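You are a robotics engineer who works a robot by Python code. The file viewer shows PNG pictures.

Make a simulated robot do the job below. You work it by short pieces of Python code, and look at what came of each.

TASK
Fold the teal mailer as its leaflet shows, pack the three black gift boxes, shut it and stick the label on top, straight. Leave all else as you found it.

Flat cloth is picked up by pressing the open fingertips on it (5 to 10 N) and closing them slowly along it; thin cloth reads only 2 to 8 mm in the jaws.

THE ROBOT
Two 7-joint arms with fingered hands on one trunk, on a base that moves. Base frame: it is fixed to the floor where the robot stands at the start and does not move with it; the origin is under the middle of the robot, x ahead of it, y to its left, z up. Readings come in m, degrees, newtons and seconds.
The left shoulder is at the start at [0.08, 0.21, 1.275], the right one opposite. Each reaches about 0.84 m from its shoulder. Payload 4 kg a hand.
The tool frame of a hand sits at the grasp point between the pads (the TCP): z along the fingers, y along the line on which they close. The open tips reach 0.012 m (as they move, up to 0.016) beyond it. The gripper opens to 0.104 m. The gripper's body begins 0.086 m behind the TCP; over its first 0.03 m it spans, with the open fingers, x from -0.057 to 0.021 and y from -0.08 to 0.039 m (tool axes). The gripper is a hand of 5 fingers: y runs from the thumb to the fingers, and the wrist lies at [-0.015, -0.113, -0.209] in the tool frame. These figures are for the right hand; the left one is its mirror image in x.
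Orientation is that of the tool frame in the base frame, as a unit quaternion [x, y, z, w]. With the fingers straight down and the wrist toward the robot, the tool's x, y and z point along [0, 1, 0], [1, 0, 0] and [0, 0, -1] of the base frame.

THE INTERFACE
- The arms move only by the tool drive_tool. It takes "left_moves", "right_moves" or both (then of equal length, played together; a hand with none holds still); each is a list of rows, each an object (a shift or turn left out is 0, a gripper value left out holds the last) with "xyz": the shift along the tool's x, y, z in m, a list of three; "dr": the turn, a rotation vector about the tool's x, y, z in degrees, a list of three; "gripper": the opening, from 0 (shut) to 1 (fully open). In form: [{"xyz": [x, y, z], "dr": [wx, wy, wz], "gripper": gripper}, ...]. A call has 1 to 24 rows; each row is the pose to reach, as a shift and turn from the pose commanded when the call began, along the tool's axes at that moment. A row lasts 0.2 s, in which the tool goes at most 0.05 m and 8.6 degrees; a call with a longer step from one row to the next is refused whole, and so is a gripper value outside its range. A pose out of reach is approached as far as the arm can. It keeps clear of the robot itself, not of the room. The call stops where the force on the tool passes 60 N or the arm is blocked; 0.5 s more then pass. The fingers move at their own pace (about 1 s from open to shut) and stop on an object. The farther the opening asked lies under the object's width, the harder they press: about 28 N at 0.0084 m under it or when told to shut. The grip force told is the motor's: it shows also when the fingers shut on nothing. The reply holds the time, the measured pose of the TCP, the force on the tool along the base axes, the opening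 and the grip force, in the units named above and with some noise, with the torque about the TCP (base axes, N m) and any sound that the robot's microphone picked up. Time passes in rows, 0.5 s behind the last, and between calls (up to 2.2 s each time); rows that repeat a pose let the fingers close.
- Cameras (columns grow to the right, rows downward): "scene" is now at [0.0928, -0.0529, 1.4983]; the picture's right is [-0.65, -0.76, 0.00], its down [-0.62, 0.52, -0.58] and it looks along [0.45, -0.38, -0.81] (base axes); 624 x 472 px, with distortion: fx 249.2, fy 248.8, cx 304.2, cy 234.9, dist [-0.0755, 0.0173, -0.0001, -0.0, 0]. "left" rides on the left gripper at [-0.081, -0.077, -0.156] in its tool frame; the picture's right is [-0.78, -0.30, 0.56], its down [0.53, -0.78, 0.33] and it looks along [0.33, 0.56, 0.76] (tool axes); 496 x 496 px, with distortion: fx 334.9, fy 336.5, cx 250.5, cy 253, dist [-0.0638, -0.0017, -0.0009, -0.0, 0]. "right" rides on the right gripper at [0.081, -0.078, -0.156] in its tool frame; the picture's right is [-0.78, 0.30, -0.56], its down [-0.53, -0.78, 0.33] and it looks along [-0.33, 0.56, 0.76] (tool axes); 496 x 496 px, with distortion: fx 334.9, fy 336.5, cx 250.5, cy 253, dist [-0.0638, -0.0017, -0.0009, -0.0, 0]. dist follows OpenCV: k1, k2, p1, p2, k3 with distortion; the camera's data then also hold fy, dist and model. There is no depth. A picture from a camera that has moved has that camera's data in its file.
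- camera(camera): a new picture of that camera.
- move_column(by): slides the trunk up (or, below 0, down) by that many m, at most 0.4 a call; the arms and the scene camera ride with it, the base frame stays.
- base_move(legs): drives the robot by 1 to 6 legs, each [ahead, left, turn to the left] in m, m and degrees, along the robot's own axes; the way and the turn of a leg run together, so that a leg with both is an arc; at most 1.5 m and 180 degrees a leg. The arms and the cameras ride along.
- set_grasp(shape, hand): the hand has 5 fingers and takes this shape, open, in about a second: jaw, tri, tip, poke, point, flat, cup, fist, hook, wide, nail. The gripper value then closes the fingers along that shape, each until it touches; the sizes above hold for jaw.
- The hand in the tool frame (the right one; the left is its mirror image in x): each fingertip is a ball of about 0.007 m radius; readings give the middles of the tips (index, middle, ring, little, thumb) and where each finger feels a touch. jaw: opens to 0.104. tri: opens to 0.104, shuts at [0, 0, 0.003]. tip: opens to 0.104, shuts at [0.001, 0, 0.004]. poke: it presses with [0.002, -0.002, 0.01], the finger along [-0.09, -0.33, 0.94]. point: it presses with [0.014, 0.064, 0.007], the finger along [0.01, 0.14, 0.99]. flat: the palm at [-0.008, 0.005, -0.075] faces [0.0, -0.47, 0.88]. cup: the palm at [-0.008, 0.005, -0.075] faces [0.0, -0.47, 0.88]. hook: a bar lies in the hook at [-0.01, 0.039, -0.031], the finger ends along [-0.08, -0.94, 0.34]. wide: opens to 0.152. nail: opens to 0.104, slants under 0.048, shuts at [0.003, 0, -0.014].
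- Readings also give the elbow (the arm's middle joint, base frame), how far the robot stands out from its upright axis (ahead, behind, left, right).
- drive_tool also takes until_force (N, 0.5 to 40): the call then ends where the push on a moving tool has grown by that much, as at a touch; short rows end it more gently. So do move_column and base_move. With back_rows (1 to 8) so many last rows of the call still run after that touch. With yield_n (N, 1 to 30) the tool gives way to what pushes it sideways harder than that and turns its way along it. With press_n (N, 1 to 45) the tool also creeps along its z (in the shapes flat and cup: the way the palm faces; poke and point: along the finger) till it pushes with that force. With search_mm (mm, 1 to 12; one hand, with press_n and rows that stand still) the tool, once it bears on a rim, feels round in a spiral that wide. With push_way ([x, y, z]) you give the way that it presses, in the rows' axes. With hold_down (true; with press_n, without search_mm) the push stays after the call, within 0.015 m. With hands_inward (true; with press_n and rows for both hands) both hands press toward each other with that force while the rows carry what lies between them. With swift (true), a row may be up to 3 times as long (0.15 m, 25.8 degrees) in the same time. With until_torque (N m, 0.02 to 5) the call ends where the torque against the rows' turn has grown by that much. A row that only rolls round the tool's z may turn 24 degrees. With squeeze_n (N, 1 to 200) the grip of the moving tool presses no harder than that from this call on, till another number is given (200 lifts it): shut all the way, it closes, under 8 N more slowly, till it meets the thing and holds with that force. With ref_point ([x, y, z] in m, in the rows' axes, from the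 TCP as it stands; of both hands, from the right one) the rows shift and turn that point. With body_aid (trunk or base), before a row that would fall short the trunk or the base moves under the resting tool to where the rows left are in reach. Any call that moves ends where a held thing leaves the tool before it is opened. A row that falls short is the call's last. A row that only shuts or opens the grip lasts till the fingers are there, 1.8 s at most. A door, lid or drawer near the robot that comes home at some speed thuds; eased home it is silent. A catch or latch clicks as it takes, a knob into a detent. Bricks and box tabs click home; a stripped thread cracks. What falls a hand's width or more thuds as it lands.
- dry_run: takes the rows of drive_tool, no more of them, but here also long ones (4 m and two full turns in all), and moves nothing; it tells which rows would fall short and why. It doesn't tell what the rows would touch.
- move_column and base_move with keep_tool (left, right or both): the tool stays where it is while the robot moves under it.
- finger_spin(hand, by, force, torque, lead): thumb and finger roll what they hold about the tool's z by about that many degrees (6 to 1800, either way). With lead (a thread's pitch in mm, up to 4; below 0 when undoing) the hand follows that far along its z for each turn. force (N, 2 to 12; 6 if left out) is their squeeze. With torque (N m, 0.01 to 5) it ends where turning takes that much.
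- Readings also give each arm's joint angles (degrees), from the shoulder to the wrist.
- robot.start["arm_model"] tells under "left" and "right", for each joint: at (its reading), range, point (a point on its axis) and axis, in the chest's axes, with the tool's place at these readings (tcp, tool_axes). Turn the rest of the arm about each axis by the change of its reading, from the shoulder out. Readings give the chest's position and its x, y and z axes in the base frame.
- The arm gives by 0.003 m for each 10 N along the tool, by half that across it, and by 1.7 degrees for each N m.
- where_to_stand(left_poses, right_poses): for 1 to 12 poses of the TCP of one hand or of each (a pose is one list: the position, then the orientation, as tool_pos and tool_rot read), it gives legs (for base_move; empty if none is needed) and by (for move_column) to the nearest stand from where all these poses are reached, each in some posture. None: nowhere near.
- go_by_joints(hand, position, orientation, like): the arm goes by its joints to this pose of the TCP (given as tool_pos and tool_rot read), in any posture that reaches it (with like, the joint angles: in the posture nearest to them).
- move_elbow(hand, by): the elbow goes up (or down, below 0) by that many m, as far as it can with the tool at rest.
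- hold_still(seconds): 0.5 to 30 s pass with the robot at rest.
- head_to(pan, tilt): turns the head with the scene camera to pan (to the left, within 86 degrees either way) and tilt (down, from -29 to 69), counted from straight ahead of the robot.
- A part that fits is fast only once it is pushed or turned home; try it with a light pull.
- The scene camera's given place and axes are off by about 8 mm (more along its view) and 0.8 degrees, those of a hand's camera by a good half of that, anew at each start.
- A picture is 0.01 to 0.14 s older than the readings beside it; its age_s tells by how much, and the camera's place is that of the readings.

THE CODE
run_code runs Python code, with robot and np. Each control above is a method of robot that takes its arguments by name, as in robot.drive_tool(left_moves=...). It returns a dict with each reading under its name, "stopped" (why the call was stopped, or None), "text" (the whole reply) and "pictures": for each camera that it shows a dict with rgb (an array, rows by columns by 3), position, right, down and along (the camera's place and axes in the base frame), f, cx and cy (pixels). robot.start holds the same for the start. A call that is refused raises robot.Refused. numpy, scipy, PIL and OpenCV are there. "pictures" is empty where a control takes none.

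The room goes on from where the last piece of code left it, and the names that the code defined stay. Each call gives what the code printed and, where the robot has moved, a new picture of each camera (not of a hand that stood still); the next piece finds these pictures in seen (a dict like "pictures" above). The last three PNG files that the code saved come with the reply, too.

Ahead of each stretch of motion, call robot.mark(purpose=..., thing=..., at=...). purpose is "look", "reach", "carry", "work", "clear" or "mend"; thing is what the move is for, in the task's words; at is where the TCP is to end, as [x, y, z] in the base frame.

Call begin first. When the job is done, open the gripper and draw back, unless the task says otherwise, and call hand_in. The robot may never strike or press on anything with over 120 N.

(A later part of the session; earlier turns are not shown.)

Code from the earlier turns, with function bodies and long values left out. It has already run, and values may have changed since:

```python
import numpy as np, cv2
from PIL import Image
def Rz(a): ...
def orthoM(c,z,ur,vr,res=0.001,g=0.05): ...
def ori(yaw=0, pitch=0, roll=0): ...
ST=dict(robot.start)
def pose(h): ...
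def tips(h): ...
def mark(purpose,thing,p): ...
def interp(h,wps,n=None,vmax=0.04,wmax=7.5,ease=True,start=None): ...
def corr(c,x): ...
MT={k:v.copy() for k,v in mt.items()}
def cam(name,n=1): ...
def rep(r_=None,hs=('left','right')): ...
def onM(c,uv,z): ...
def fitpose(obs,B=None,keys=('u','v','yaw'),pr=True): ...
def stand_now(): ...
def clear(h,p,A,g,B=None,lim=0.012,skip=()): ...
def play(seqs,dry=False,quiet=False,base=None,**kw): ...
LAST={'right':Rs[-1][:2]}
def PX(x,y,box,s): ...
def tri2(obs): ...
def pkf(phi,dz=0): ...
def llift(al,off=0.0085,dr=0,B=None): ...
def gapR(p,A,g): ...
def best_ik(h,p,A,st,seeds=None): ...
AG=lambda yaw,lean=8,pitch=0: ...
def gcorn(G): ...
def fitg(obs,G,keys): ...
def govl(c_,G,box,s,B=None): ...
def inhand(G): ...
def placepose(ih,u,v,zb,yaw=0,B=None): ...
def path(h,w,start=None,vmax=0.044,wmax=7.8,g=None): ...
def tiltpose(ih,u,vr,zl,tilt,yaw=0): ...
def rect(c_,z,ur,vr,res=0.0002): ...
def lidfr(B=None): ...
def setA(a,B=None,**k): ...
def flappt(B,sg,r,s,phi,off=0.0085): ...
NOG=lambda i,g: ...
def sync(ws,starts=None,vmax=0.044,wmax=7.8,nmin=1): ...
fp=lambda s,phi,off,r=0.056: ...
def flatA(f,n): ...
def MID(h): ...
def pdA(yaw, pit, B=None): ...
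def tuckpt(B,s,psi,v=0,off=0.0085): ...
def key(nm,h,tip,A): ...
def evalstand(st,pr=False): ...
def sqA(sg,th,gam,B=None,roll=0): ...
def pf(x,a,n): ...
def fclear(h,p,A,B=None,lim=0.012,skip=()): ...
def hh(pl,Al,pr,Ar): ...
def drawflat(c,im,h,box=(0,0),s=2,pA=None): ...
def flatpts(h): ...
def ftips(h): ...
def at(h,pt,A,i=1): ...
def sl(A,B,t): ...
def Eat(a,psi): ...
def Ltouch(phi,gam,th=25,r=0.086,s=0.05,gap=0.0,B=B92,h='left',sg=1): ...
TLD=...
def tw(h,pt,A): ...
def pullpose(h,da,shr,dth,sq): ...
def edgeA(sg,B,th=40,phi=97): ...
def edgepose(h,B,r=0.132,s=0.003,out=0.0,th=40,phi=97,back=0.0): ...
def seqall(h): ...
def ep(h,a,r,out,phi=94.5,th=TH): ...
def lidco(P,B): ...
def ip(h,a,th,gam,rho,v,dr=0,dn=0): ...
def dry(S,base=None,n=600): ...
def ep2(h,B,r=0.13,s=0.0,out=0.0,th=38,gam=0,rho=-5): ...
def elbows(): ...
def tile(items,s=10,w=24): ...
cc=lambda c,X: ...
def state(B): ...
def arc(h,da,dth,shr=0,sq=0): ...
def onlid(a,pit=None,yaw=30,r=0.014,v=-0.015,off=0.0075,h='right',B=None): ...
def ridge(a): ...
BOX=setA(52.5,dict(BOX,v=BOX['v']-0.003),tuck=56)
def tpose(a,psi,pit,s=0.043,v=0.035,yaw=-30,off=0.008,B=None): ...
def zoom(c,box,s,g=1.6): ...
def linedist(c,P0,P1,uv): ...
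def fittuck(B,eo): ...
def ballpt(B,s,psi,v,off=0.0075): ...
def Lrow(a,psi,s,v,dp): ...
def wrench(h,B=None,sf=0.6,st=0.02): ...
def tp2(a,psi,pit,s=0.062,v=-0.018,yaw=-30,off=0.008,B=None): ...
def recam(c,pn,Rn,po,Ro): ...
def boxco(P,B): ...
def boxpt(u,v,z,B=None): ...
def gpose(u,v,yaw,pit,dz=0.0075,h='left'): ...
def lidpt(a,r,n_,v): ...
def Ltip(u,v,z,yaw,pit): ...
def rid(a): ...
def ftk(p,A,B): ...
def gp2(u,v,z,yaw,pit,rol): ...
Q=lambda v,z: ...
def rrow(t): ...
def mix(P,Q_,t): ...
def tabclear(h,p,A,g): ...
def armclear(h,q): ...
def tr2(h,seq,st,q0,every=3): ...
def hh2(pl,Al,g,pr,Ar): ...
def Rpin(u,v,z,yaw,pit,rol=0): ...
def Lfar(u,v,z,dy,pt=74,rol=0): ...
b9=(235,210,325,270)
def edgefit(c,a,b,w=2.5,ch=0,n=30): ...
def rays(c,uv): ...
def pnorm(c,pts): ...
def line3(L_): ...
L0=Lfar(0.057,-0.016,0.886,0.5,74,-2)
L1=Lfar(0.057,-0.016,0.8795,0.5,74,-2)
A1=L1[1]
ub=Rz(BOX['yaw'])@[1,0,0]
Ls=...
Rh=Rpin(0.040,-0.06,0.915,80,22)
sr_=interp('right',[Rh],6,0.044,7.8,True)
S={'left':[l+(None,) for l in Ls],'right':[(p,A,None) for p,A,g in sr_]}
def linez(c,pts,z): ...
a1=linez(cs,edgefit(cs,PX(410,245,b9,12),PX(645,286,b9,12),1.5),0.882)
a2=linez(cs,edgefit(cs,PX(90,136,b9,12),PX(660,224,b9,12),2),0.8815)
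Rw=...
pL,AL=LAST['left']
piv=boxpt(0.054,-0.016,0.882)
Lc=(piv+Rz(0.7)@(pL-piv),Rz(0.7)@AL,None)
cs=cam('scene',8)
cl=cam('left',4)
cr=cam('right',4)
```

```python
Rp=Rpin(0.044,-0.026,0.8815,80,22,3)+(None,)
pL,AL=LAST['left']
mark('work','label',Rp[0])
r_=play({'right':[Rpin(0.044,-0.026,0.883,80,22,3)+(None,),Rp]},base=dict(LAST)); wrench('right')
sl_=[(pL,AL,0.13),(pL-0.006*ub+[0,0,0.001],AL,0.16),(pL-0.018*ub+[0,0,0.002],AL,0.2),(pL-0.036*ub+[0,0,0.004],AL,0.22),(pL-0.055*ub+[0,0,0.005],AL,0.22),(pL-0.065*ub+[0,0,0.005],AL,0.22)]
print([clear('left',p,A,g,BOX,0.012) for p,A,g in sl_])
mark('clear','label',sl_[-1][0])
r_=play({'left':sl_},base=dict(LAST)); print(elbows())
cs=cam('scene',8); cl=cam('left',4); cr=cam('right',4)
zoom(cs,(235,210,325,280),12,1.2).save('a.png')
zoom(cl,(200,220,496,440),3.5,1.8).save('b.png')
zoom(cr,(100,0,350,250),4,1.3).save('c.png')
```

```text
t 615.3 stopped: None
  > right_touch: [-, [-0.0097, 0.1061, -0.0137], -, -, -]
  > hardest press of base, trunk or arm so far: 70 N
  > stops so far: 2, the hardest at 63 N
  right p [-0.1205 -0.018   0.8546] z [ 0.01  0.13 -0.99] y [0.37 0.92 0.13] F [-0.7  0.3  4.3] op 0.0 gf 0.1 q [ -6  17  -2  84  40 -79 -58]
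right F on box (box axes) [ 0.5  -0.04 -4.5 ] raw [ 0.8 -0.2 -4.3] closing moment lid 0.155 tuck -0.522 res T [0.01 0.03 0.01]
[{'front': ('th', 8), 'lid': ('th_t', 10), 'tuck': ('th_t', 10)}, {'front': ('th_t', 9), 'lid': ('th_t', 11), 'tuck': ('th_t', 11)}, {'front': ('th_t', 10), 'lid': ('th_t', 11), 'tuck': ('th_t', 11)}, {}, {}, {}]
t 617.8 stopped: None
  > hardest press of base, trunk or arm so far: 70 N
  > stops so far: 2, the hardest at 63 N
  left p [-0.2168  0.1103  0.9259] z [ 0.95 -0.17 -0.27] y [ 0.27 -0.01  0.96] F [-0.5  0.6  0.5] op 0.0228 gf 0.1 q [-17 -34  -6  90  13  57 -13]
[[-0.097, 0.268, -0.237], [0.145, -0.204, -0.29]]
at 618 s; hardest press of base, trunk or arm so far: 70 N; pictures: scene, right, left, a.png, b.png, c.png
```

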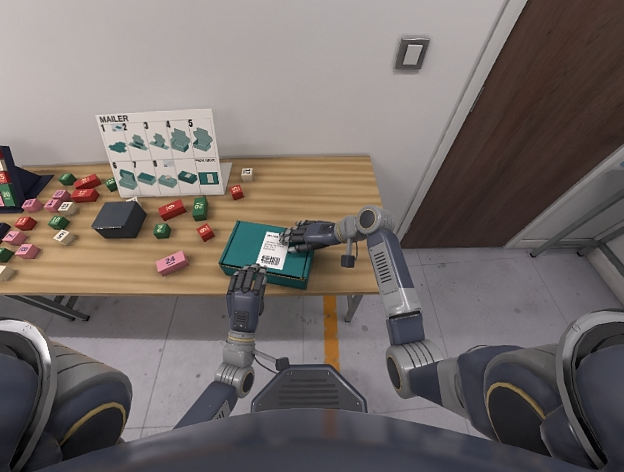

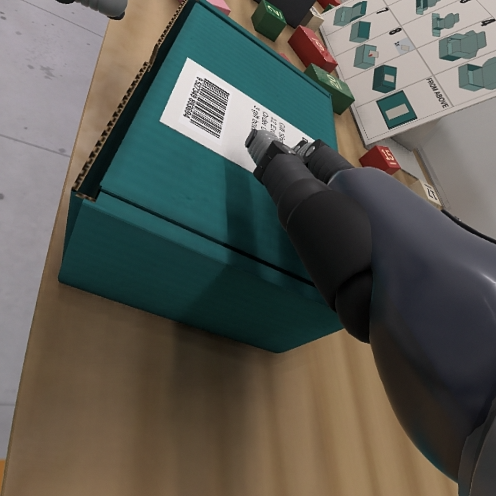

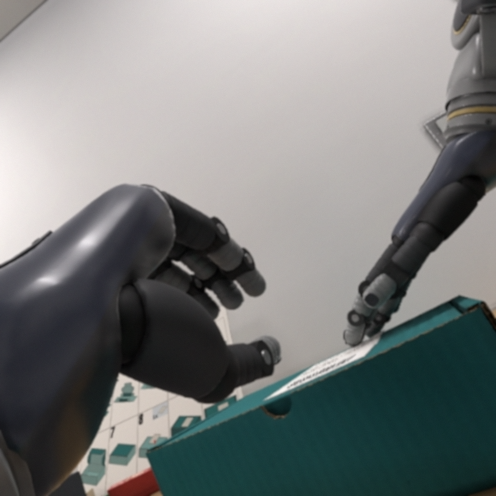

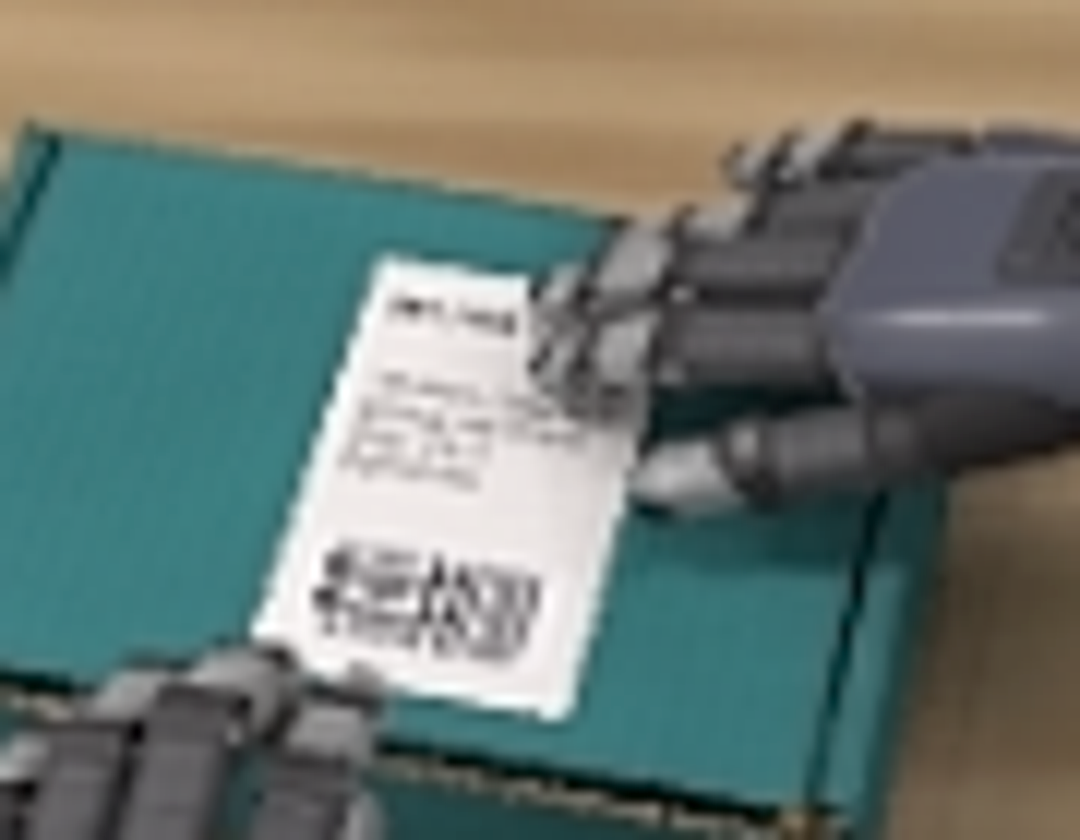

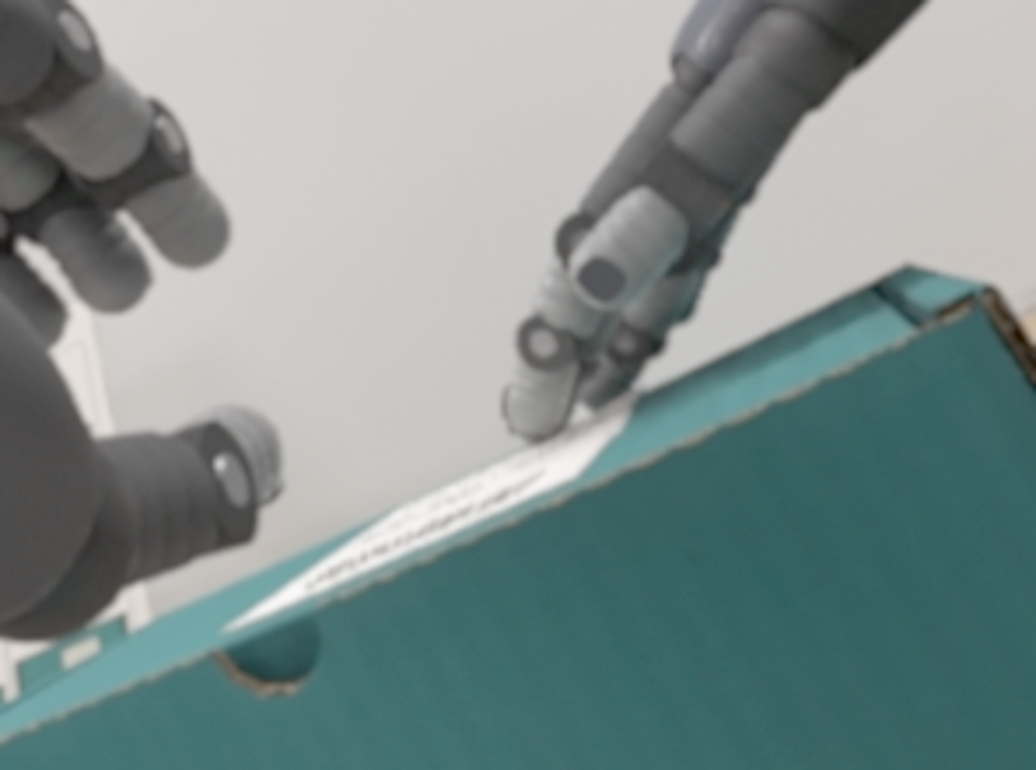

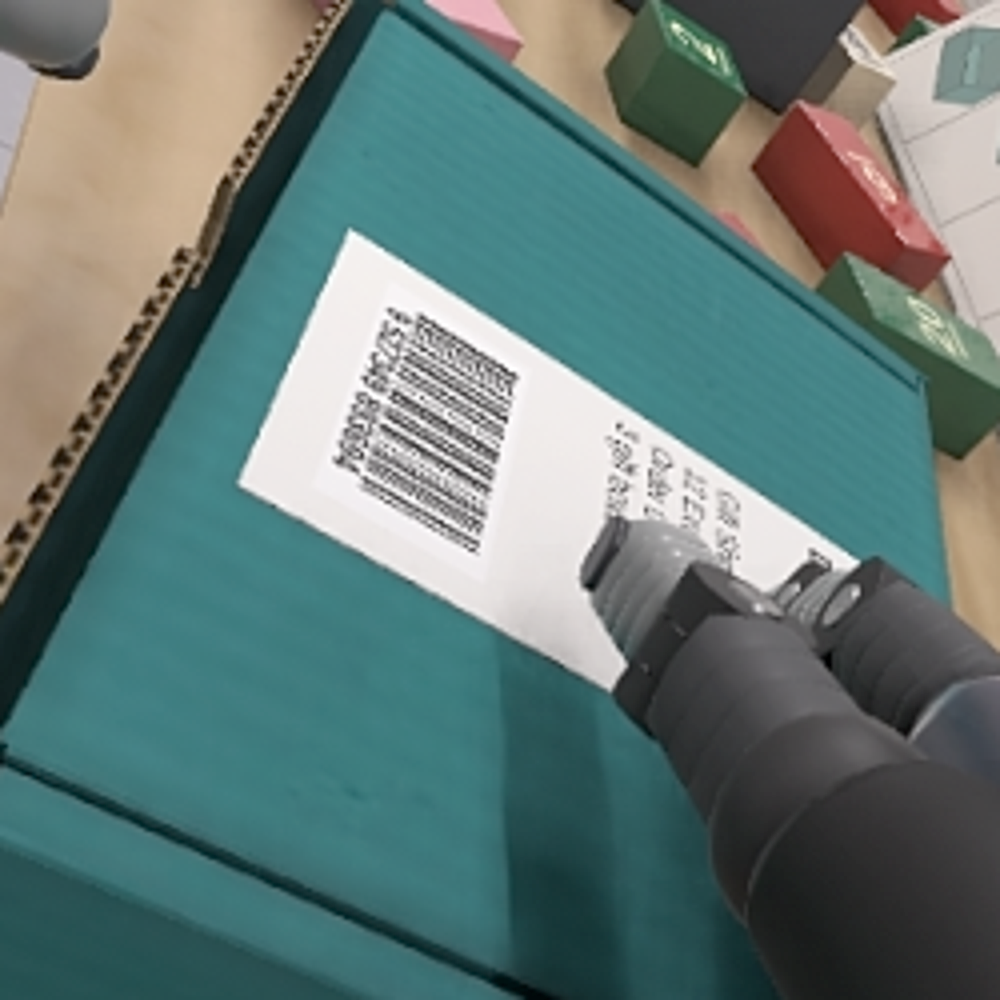

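```python
bR=(100,0)
E=lambda a,b,w=2.0,ch=0:edgefit(cr,PX(*a,bR,4),PX(*b,bR,4),w,ch)
for z in (0.8815,):
    print('label left',linez(cr,E((375,246),(835,543)),z),'label right',linez(cr,E((255,494),(595,680)),z),'label near',linez(cr,E((343,245),(245,468)),z))
    print('lid front',linez(cr,E((370,40),(25,690),2,1),z),'lid right',linez(cr,E((30,757),(470,975),1.2,1),z),'lid left',linez(cr,E((420,30),(880,360),1.2,1),z))
print([boxco(onM(cr,PX(x,y,bR,4),0.8815),BOX)[0][:2].tolist() for x,y in ((350,229),(237,484),(383,11),(2,742),(915,388))])
bs=(235,210)
print('scene left',linez(cs,edgefit(cs,PX(368,275,bs,12),PX(262,610,bs,12),1.5),0.8815),'right',linez(cs,edgefit(cs,PX(622,520,bs,12),PX(574,700,bs,12),1.5),0.8815))
```

```text
label left (0.35, [-0.0134, 0.0159]) label right (-0.12, [-0.038, -0.0575]) label near (-0.93, [-0.0653, -0.0241])
lid front (-0.86, [-0.0767, -0.0293]) lid right (-3.61, [-0.0498, -0.1143]) lid left (1.48, [-0.0085, 0.1016])
[[-0.0646, 0.0154], [-0.0658, -0.0574], [-0.0747, 0.0987], [-0.0777, -0.1123], [0.0679, 0.1038]]
scene left (-0.43, [-0.004, 0.0229]) right (0.39, [-0.0363, -0.0524])
at 618 s; hardest press of base, trunk or arm so far: 70 N; pictures: none, as the robot has not moved
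```

```python
Wp=lambda u,v=-0.025,z=0.8815,rol=3:Rpin(u,v,z,80,22,rol)+(None,)
mark('work','label',Wp(0.028)[0])
r_=play({'right':[Wp(0.041),Wp(0.035),Wp(0.028)]},base=dict(LAST)); wrench('right'); print(boxco(tips('right'),BOX))
cs2=cam('scene',8); cr2_=cam('right',3)
for c in (cs,cs2): print('back edge',linez(c,edgefit(c,PX(90,136,bs,12),PX(500,198,bs,12),2.5),0.8815),'label far',linez(c,edgefit(c,PX(395,259,bs,12),PX(470,270,bs,12),2.5),0.8815))
zoom(cs2,(235,210,325,280),12,1.2).save('a.png')
```

```text
t 618.9 stopped: None
  > right_touch: [-, [-0.014, 0.1065, -0.0154], -, -, -]
  > hardest press of base, trunk or arm so far: 70 N
  > stops so far: 2, the hardest at 63 N
  right p [-0.1351 -0.0152  0.8533] z [ 0.01  0.13 -0.99] y [0.38 0.92 0.12] F [ 0.9 -1.3  4.6] op 0.0961 gf 0.1 q [ -7  14  -3  87  39 -79 -57]
right F on box (box axes) [-1.62  1.34 -4.78] raw [-1.1  1.1 -4.6] closing moment lid 0.211 tuck -0.508 res T [0.01 0.02 0.01]
[[ 0.0054 -0.0314  0.8911]
 [ 0.0327 -0.0245  0.8862]
 [ 0.0497 -0.0384  0.8876]
 [ 0.0673 -0.066   0.8964]
 [-0.0298 -0.0665  0.9093]]
back edge (-0.36, [0.0749, 0.0519]) label far (1.48, [0.0506, 0.0091])
back edge (-0.36, [0.0748, 0.0517]) label far (1.04, [0.0506, 0.009])
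at 619 s; hardest press of base, trunk or arm so far: 70 N; pictures: scene, right, a.png
```

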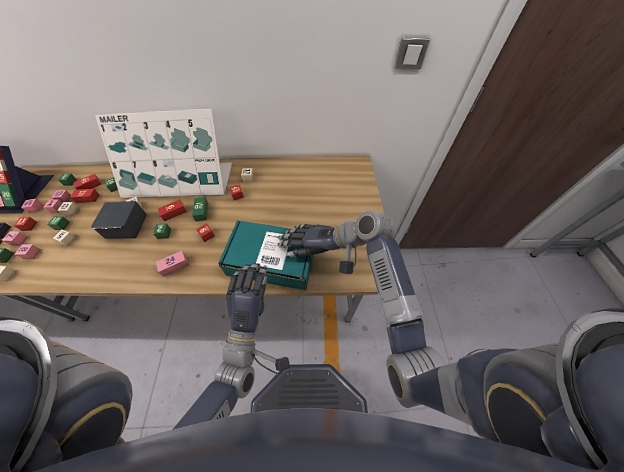

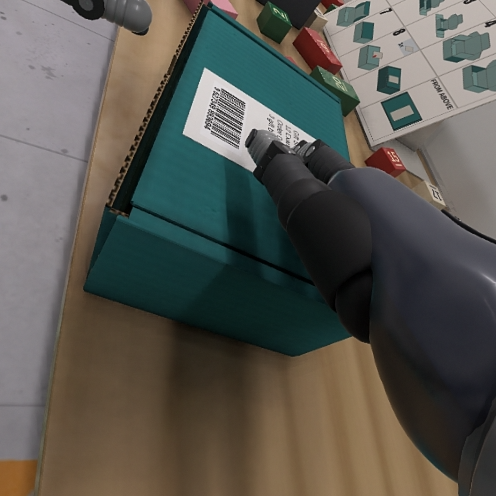

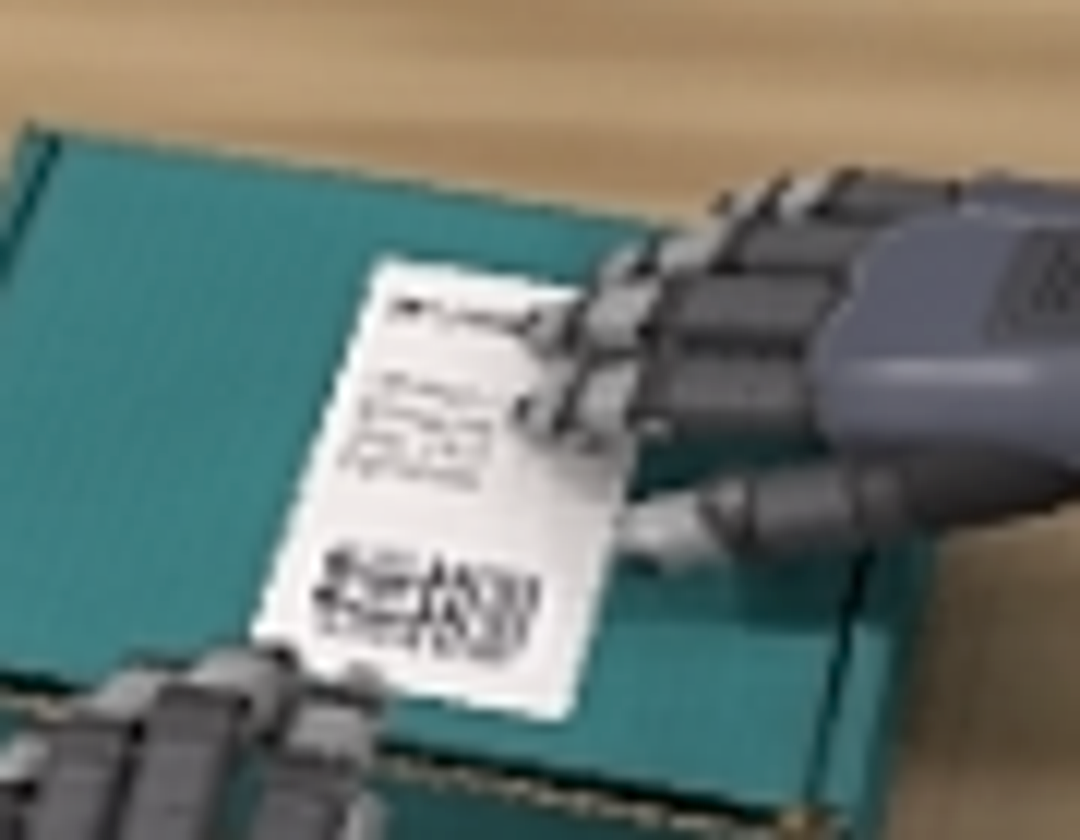

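```python
us=np.r_[0.024,np.linspace(0.016,-0.052,10),-0.055]
sr_=[Wp(u,-0.025,0.8815-0.002*(0.028-u)/0.083,3+2*(0.028-u)/0.083) for u in us]
print([hh2(*pose('left'),0.22,p,A)[0] for p,A,g in sr_[::3]+sr_[-1:]])
pw=LAST['right'][1].T@np.array([0,0,-1.])
mark('work','label',sr_[-1][0])
r_=play({'right':sr_},base=dict(LAST),press_n=5,push_way=[float(x) for x in pw]); wrench('right'); print(boxco(tips('right'),BOX),elbows())
cs2=cam('scene',8); cl=cam('left',4); cr=cam('right',3)
print('back edge',linez(cs2,edgefit(cs2,PX(90,136,bs,12),PX(800,246,bs,12),2.5),0.8815),'label far',linez(cs2,edgefit(cs2,PX(395,259,bs,12),PX(650,299,bs,12),2.5),0.8815))
zoom(cs2,(235,210,325,280),12,1.2).save('a.png'); zoom(cl,(200,220,496,440),3.5,1.8).save('b.png')
```

```text
[69, 54, 41, 35, 27]
t 621.8 stopped: None
  > right_touch: [-, [-0.0119, 0.1047, -0.0144], -, -, -]
  > hardest press of base, trunk or arm so far: 70 N
  > stops so far: 2, the hardest at 63 N
  right p [-0.2185  0.0018  0.8511] z [-0.03  0.14 -0.99] y [0.4  0.91 0.12] F [ 2.2 -0.5  4.2] op 0.0961 gf 0.1 q [-10   0  -5 101  37 -77 -50]
right F on box (box axes) [-2.12  0.   -4.15] raw [-2.3  0.1 -4.2] closing moment lid 0.531 tuck -0.095 res T [0.01 0.02 0.  ]
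[[-0.0773 -0.0306  0.8891]
 [-0.0522 -0.0245  0.8816]
 [-0.0333 -0.0381  0.8839]
 [-0.0156 -0.0659  0.8918]
 [-0.1122 -0.0654  0.9084]] [[-0.095, 0.265, -0.236], [0.062, -0.214, -0.298]]
back edge (-0.65, [0.0742, 0.0125]) label far (-1.04, [0.0497, -0.014])
at 622 s; hardest press of base, trunk or arm so far: 70 N; pictures: scene, right, a.png, b.png
```

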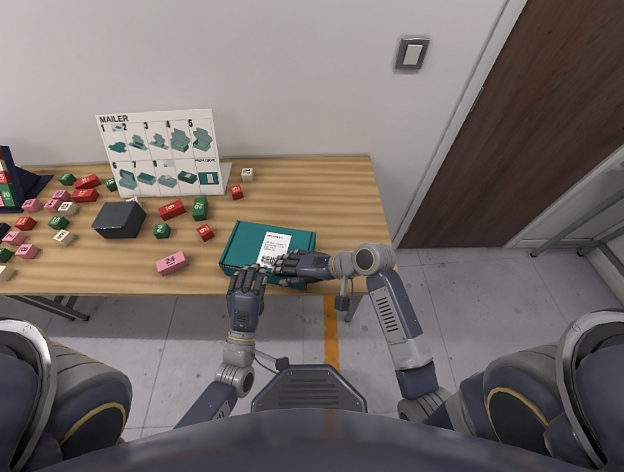

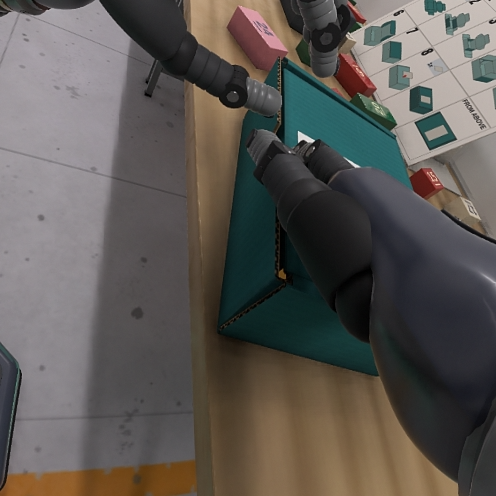

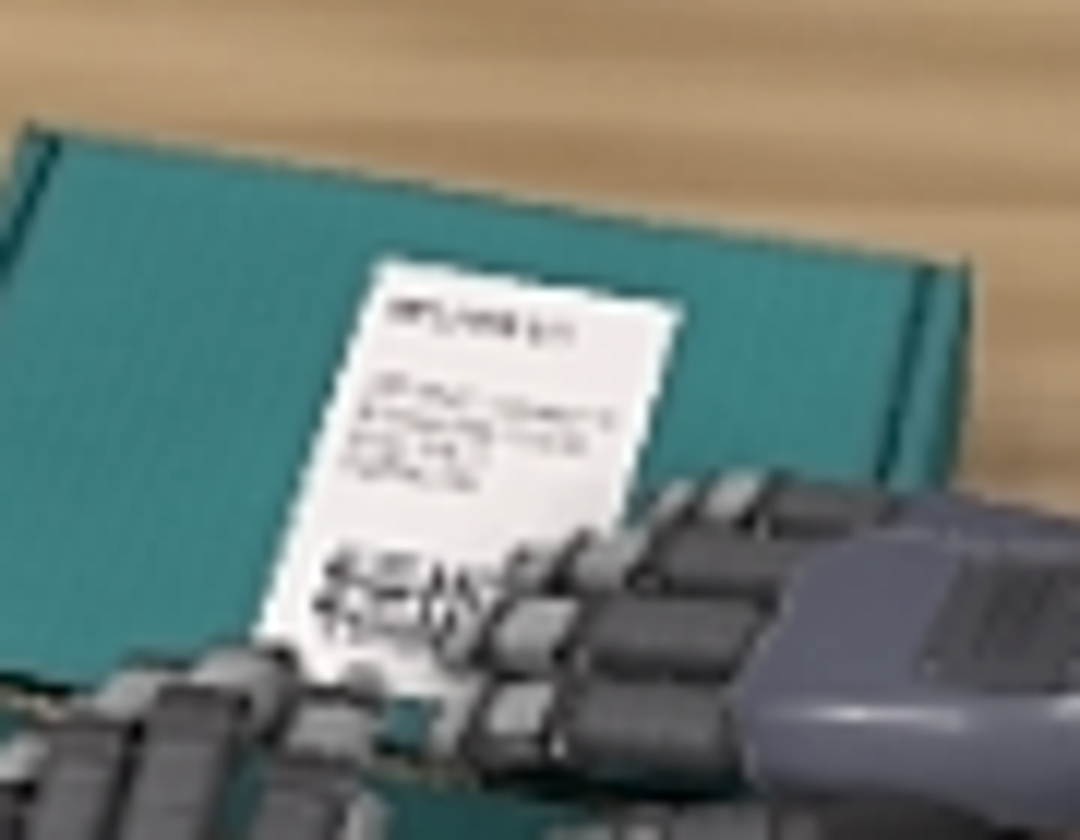

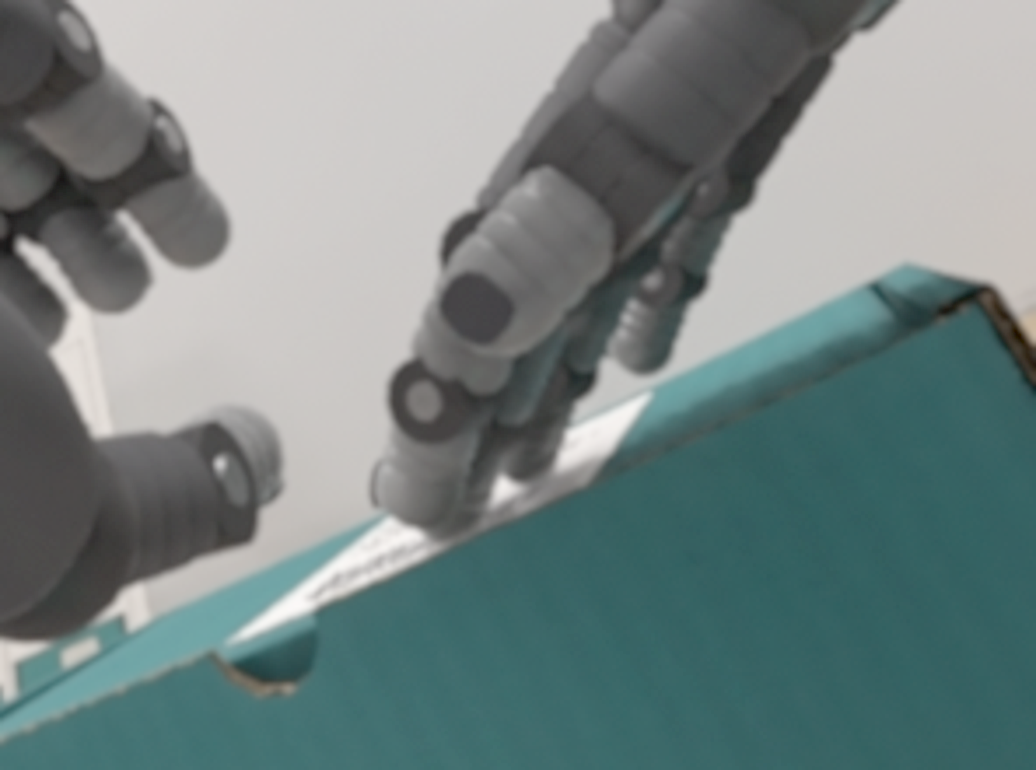

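```python
Pend=np.array([-0.27,0.30,0.99]); Aend=ori(-10,55,0)
sl_=path('left',[(pose('left')[0]+[-0.01,0.05,0.02],ori(-10,70,0),0.4),(Pend,Aend,1.0)]); q=tr2('left',sl_,np.array(stand_now()),ST['left_joint angles'],3)
print([hh2(p,A,g,*pose('right'))[0] for p,A,g in sl_])
d_=play({'left':sl_},dry=True)
mark('clear','label',Pend)
r_=play({'left':sl_}); rep(None,('right',)); wrench('right')
pR,AR=pose('right'); Tm=np.array(ST['right_fingertips'][1]); t0=boxco(pR+AR@Tm,BOX)[0]; print(t0)
def zl(u): return t0[2]+0.045*(u-t0[0])
pts=[(-0.054,-0.017),(-0.054,-0.004),(-0.050,0.005),(-0.036,0.006),(-0.02,0.006),(-0.004,0.006),(0.012,0.006),(0.028,0.006),(0.040,0.004),(0.043,-0.008),(0.043,-0.022),(0.043,-0.036),(0.039,-0.046),(0.026,-0.047),(0.010,-0.047),(-0.006,-0.047),(-0.022,-0.047),(-0.038,-0.047),(-0.050,-0.047),(-0.055,-0.046)]
print(fclear('right',boxpt(-0.055,-0.046,zl(-0.055))-AR@Tm,AR,setA(-2.3),0.01))
```

```text
0 [-19 -37  -2  94  13  54 -11] 0.0 0.0 elb [-0.11  0.28 -0.23] wr [ 0.14  0.18 -0.37] axis dist 0.218
   3 [-28 -54  17 110  14  42   1] 0.0 0.0 elb [-0.15  0.32 -0.16] wr [ 0.11  0.28 -0.3 ] axis dist 0.293
   6 [-25 -65  34 116   0  37  30] 0.0 0.0 elb [-0.18  0.32 -0.11] wr [ 0.09  0.35 -0.24] axis dist 0.34
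[44, 76, 111, 146, 182, 220, 237]
DRY 7 every row is in reach
t 624.4 stopped: None
  > hardest press of base, trunk or arm so far: 70 N
  > stops so far: 2, the hardest at 63 N
  left p [-0.2716  0.2988  0.9895] z [ 0.81 -0.14 -0.57] y [ 0.57 -0.1   0.82] F [-0.3  0.1  0.6] op 0.1013 gf 0.0 q [-26 -67  33 116   5  38  26]
  right p [-0.219   0.0026  0.8511] z [-0.03  0.14 -0.99] y [0.39 0.91 0.12] F [ 1.9 -0.2  3.8] op 0.0961 gf 0.0 q [-10   0  -5 102  37 -77 -50]
right F on box (box axes) [-1.84 -0.22 -3.84] raw [-1.9 -0.2 -3.8] closing moment lid 0.457 tuck -0.12 res T [-0.02 -0.02 -0.01]
[-0.054  -0.024   0.8827]
{'front': ('idx_t', -3), 'lid': ('mid_t', -7), 'tuck': ('idx_t', 2)}
at 624 s; hardest press of base, trunk or arm so far: 70 N; pictures: scene, left
```

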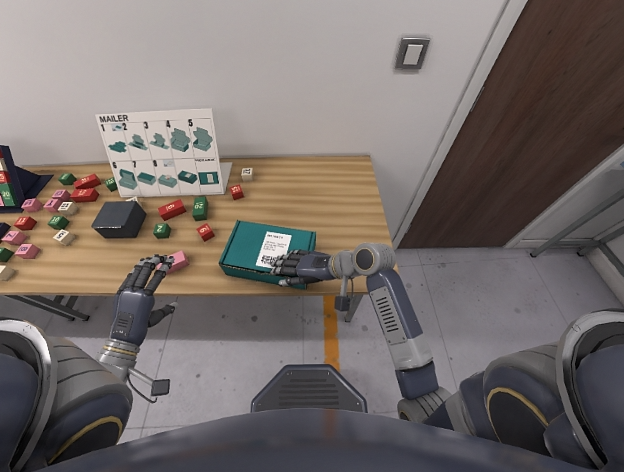

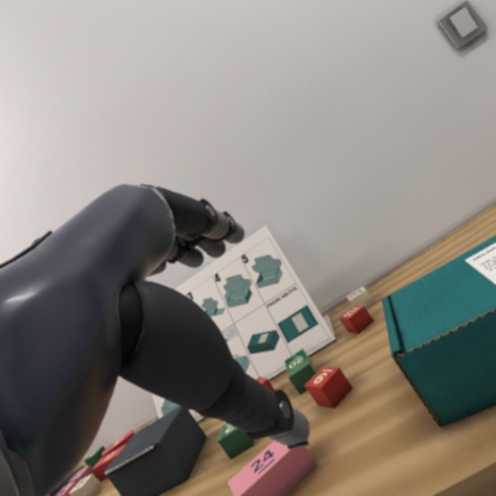

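```python
pts=[(max(u,-0.051),v_) for u,v_ in pts[:-1]]
sr_=[(boxpt(u,v_,zl(u))-AR@Tm,AR,None) for u,v_ in pts]
pw=AR.T@np.array([0,0,-1.])
mark('work','label',sr_[-1][0])
r_=play({'right':sr_},base={'right':(pR,AR)},press_n=6.5,push_way=[float(x) for x in pw]); wrench('right'); print(boxco(tips('right'),BOX),elbows())
cs2=cam('scene',8)
print('back edge',linez(cs2,edgefit(cs2,PX(90,136,bs,12),PX(800,246,bs,12),3.5),0.8815),'label far',linez(cs2,edgefit(cs2,PX(395,259,bs,12),PX(650,299,bs,12),2.5),0.8815))
zoom(cs2,(215,210,325,295),10,1.2).save('a.png')
```

```text
t 628.7 stopped: None
  > right_touch: [-, [-0.0124, 0.1044, -0.0139], [-0.0333, 0.0961, -0.0165], -, -]
  > hardest press of base, trunk or arm so far: 70 N
  > stops so far: 2, the hardest at 63 N
  right p [-0.2171 -0.0206  0.8492] z [-0.02  0.15 -0.99] y [0.41 0.9  0.13] F [ 3.5 -1.6  6.2] op 0.0961 gf 0.1 q [ -6  -1  -5 103  39 -79 -54]
right F on box (box axes) [-3.19  0.95 -7.24] raw [-3.7  0.9 -6.2] closing moment lid 0.804 tuck -0.285 res T [-0.07 -0.07 -0.03]
[[-0.0708 -0.0527  0.888 ]
 [-0.0475 -0.0483  0.8815]
 [-0.0282 -0.0619  0.8825]
 [-0.0096 -0.0887  0.8908]
 [-0.1062 -0.0873  0.9068]] [[-0.18, 0.326, -0.106], [0.053, -0.213, -0.3]]
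back edge (-0.63, [0.0742, 0.0126]) label far (-1.03, [0.0497, -0.0139])
at 629 s; hardest press of base, trunk or arm so far: 70 N; pictures: scene, right, a.png
```

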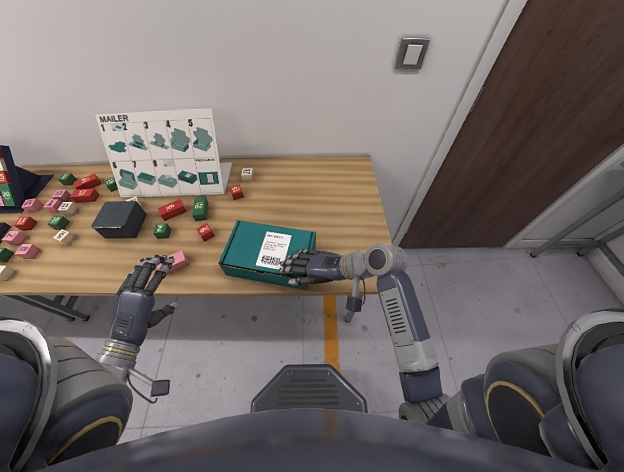

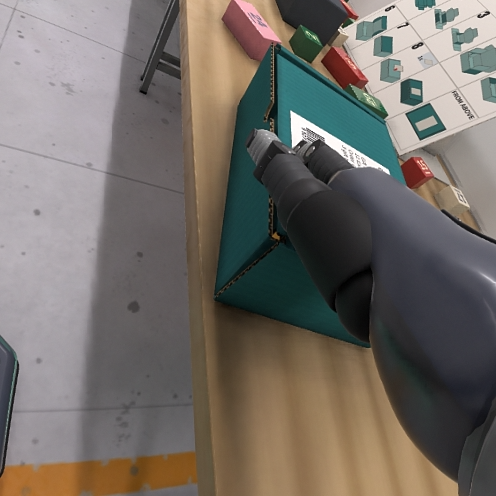

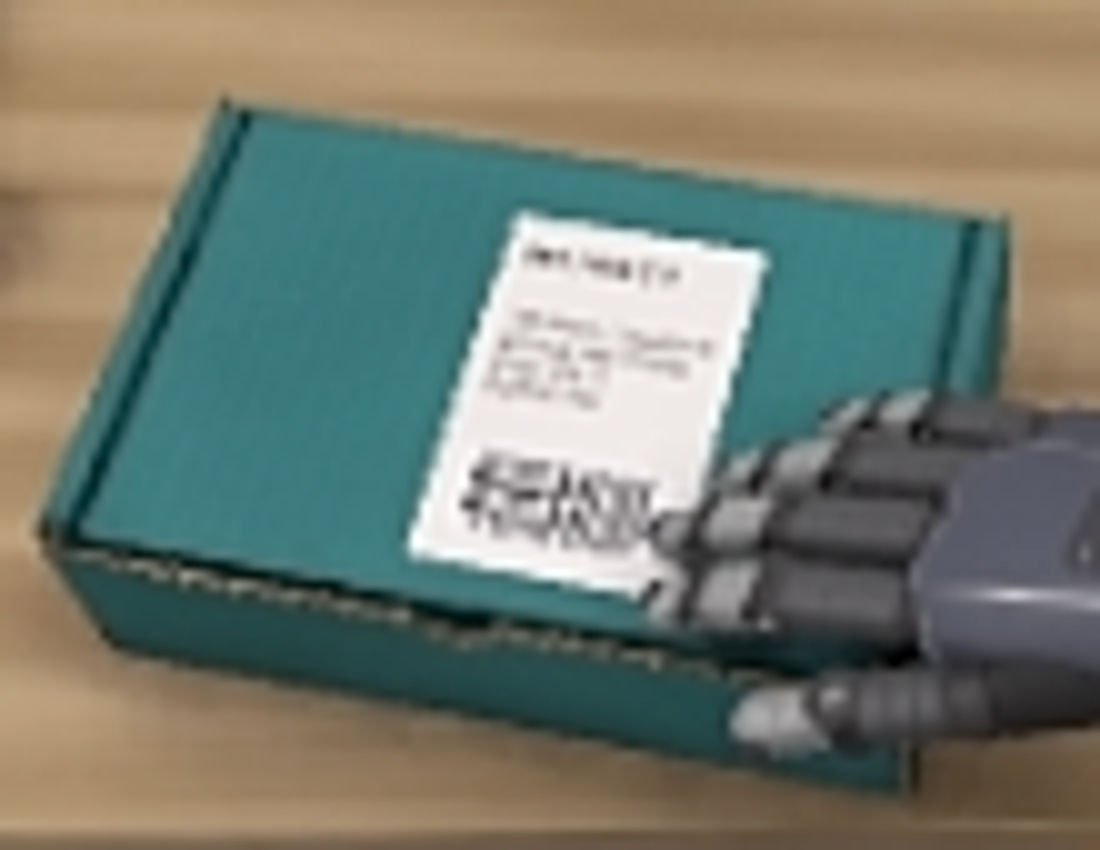

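```python
pR,AR=pose('right')
Rw=[(pR+[0.002,0,0.02],AR),Rpin(-0.04,-0.11,0.95,68,24,2),Rpin(-0.06,-0.19,1.0,52,26,0)]
sr_=path('right',Rw,vmax=0.036,g=NOG); q=tr2('right',sr_,np.array(stand_now()),ST['right_joint angles'],3)
d_=play({'right':sr_},dry=True)
mark('clear','mailer',Rw[-1][0])
r_=play({'right':sr_}); print(elbows())
cs=cam('scene',10); cl=cam('left',6); cr=cam('right',6)
zoom(cs,(215,210,325,295),10,1.2).save('a.png'); zoom(cr,(0,0,496,496),2.2,1.4).save('b.png'); zoom(cl,(340,220,496,440),4.5,1.6).save('c.png')
```

```text
0 [ -5   1  -5 104  38 -81 -53] 0.0 0.0 elb [ 0.06 -0.21 -0.3 ] wr [ 0.34 -0.16 -0.21] axis dist 0.221
   3 [ -2  -3  -1 121  33 -91 -44] 0.0 0.0 elb [ 0.04 -0.21 -0.3 ] wr [ 0.3  -0.19 -0.14] axis dist 0.215
   6 [  2 -10   3 139  29 -99 -35] 0.0 0.0 elb [ 0.01 -0.21 -0.29] wr [ 0.23 -0.22 -0.09] axis dist 0.206
   7 [   2  -11    3  142   28 -100  -34] 0.0 0.0 elb [ 0.   -0.2  -0.29] wr [ 0.21 -0.22 -0.08] axis dist 0.204
DRY 8 every row is in reach
t 630.8 stopped: None
  > hardest press of base, trunk or arm so far: 70 N
  > stops so far: 2, the hardest at 63 N
  right p [-0.2907 -0.1296  0.977 ] z [ 0.01  0.01 -1.  ] y [0.74 0.67 0.01] F [ 0.3 -0.5 -1.2] op 0.0961 gf 0.1 q [   2  -10    3  141   27 -102  -33]
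[[-0.18, 0.326, -0.106], [0.01, -0.209, -0.294]]
at 631 s; hardest press of base, trunk or arm so far: 70 N; pictures: scene, right, a.png, b.png, c.png
```

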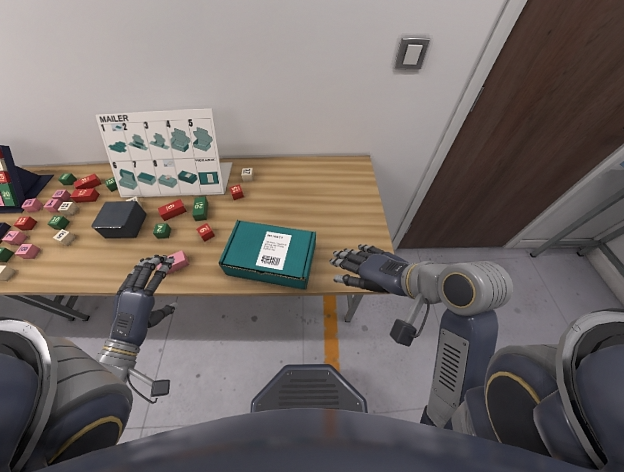

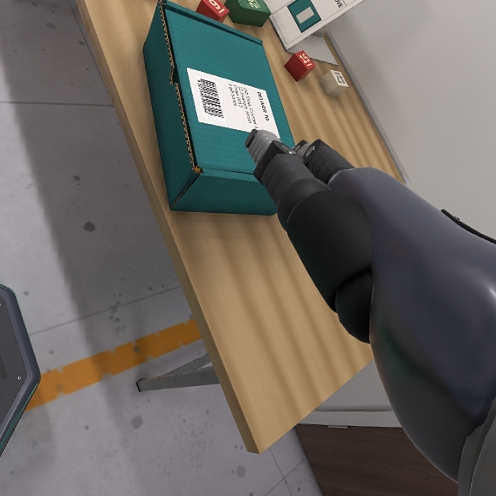

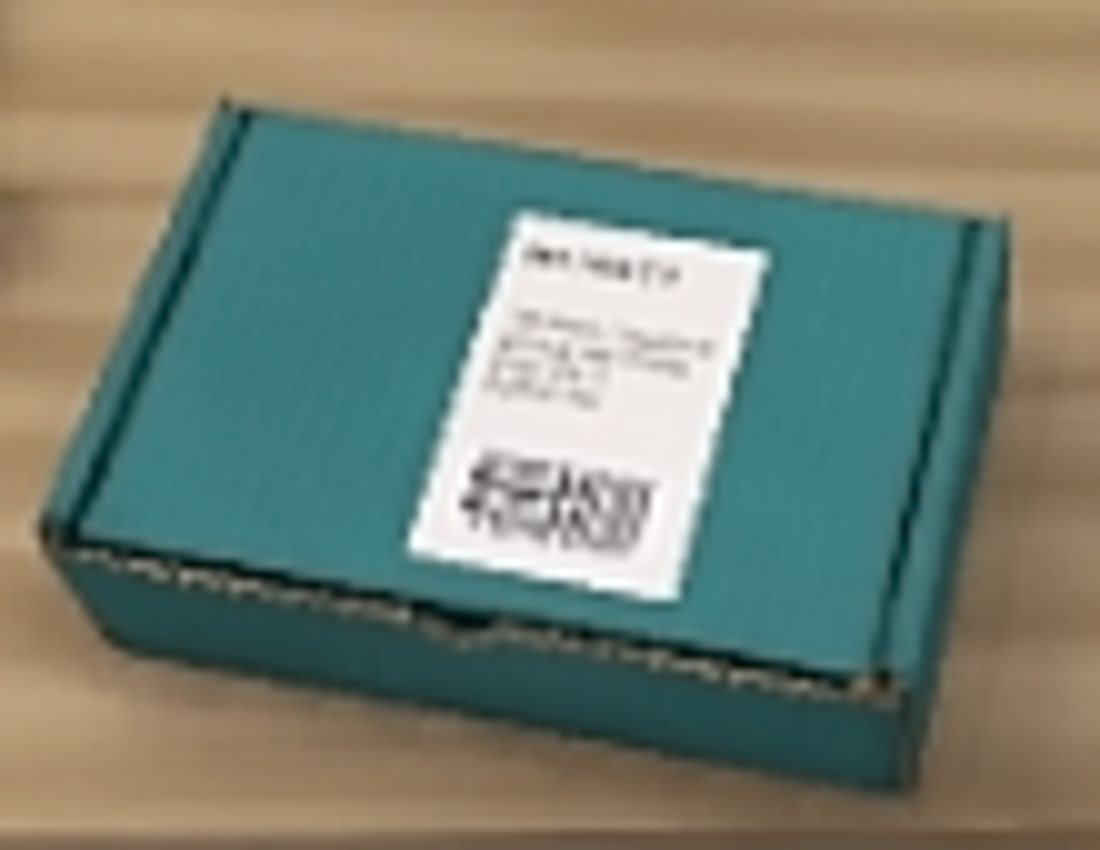

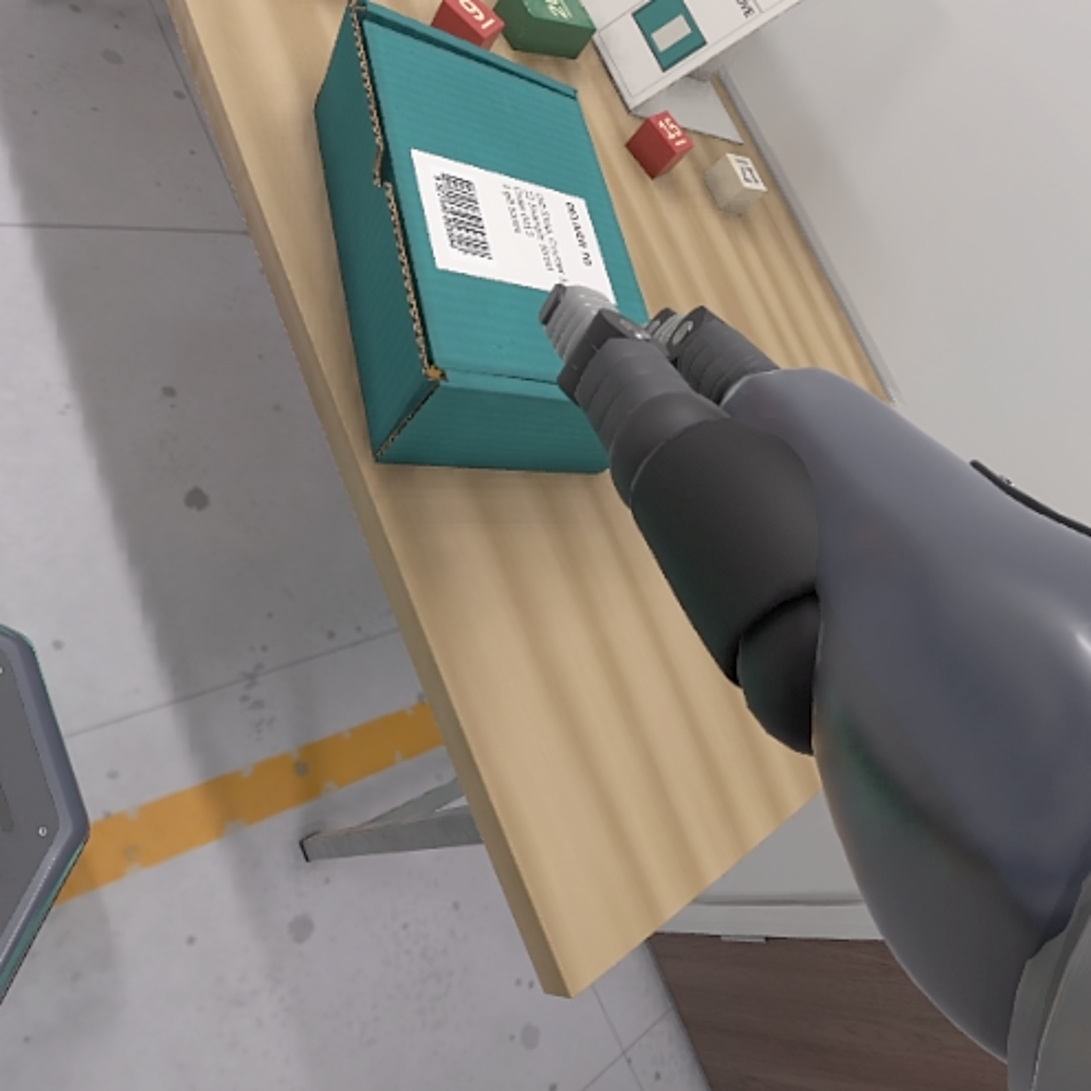

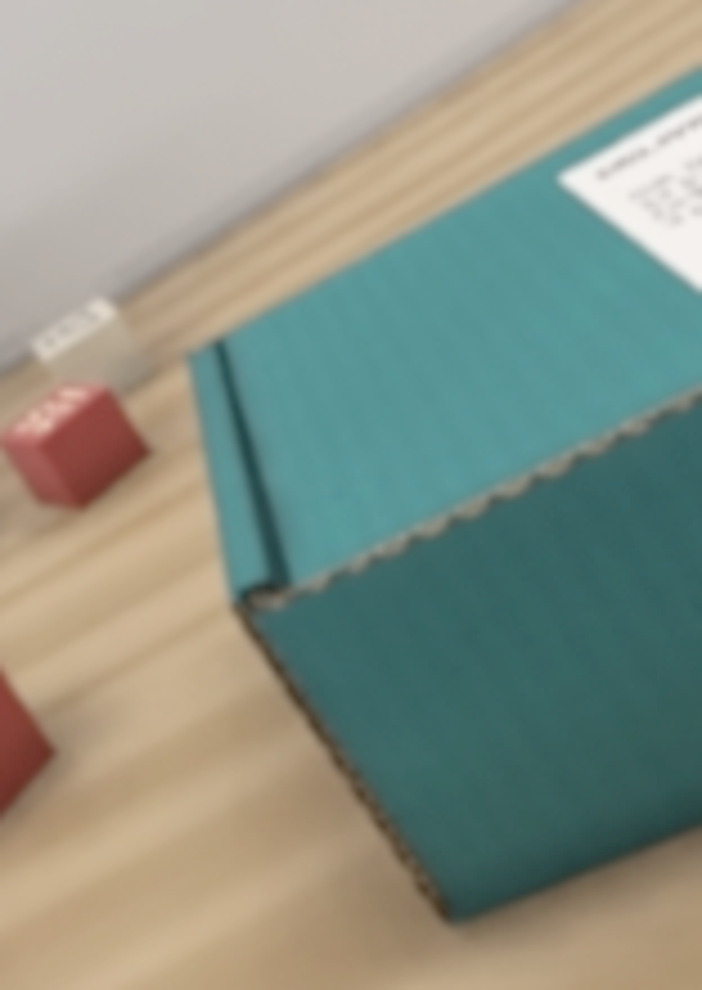

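```python
ba=(215,210); E2=lambda a,b,w=1.5,ch=0:edgefit(cs,PX(*a,ba,10),PX(*b,ba,10),w,ch)
print('lid back',linez(cs,E2((270,110),(940,214),2),0.8815),'label far',linez(cs,E2((535,213),(750,249)),0.881),'near',linez(cs,E2((425,556),(665,599)),0.8765))
print('label left',linez(cs,E2((512,230),(415,535)),0.879),'right',linez(cs,E2((765,272),(684,583)),0.879))
b0=(0,0)
obs=[(cs,PX(222,100,ba,10),'ol',2),(cs,PX(1008,217,ba,10),'orr',2),(cs,PX(116,648,ba,10),'front',1),(cs,PX(912,790,ba,10),'front',0),(cs,PX(43,545,ba,10),'front',2),(cs,PX(900,703,ba,10),'front',7),(cs,PX(80,538,ba,10),'lid',2),(cs,PX(872,672,ba,10),'lid',3),
     (cr,PX(377,460,b0,2.2),'front',0),(cr,PX(428,376,b0,2.2),'front',7),(cr,PX(315,105,b0,2.2),'front',1),(cr,PX(365,20,b0,2.2),'lid',2),(cl,PX(455,922,(340,220),4.5),'front',1),(cl,PX(250,612,(340,220),4.5),'front',2)]
Bf=fitpose(obs,setA(-2),('u','v','yaw','lid','front')); print('a',180-Bf['back']-Bf['lid'])
c0=corr(robot.start['pictures']['scene'],MT['scene'])
im=np.vstack([orthoM(c0,0.815,(-0.25,0.35),(-0.3,1.2),0.0013,g=0),orthoM(cs,0.815,(-0.25,0.35),(-0.3,1.2),0.0013,g=0)])
Image.fromarray(im).save('a.png'); zoom(cr,(150,130,240,220),10,1.6).save('b.png')
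```

```text
lid back (-0.51, [0.0741, 0.0022]) label far (-1.02, [0.0499, -0.0158]) near (-1.16, [-0.0632, -0.0157])
label left (-0.45, [-0.0075, 0.0235]) right (-0.52, [-0.0087, -0.0525])
{'u': np.float64(-0.1103), 'v': np.float64(0.1103), 'yaw': np.float64(-11.3709), 'lid': np.float64(93.6047), 'front': np.float64(85.3246)} res [-0.2 -0.3 -0.6 -0.   0.3  0.5 -1.7  0.7 -0.9  0.6 -1.3  0.3 -0.1 -0.
 -0.4  0.8  0.1 -4.2  0.7 -3.1  0.5  1.4 -0.2 -0.2  2.3 -0.9  1.3 -0.1]
a -2.8512173320088863
at 631 s; hardest press of base, trunk or arm so far: 70 N; pictures: a.png, b.png
```

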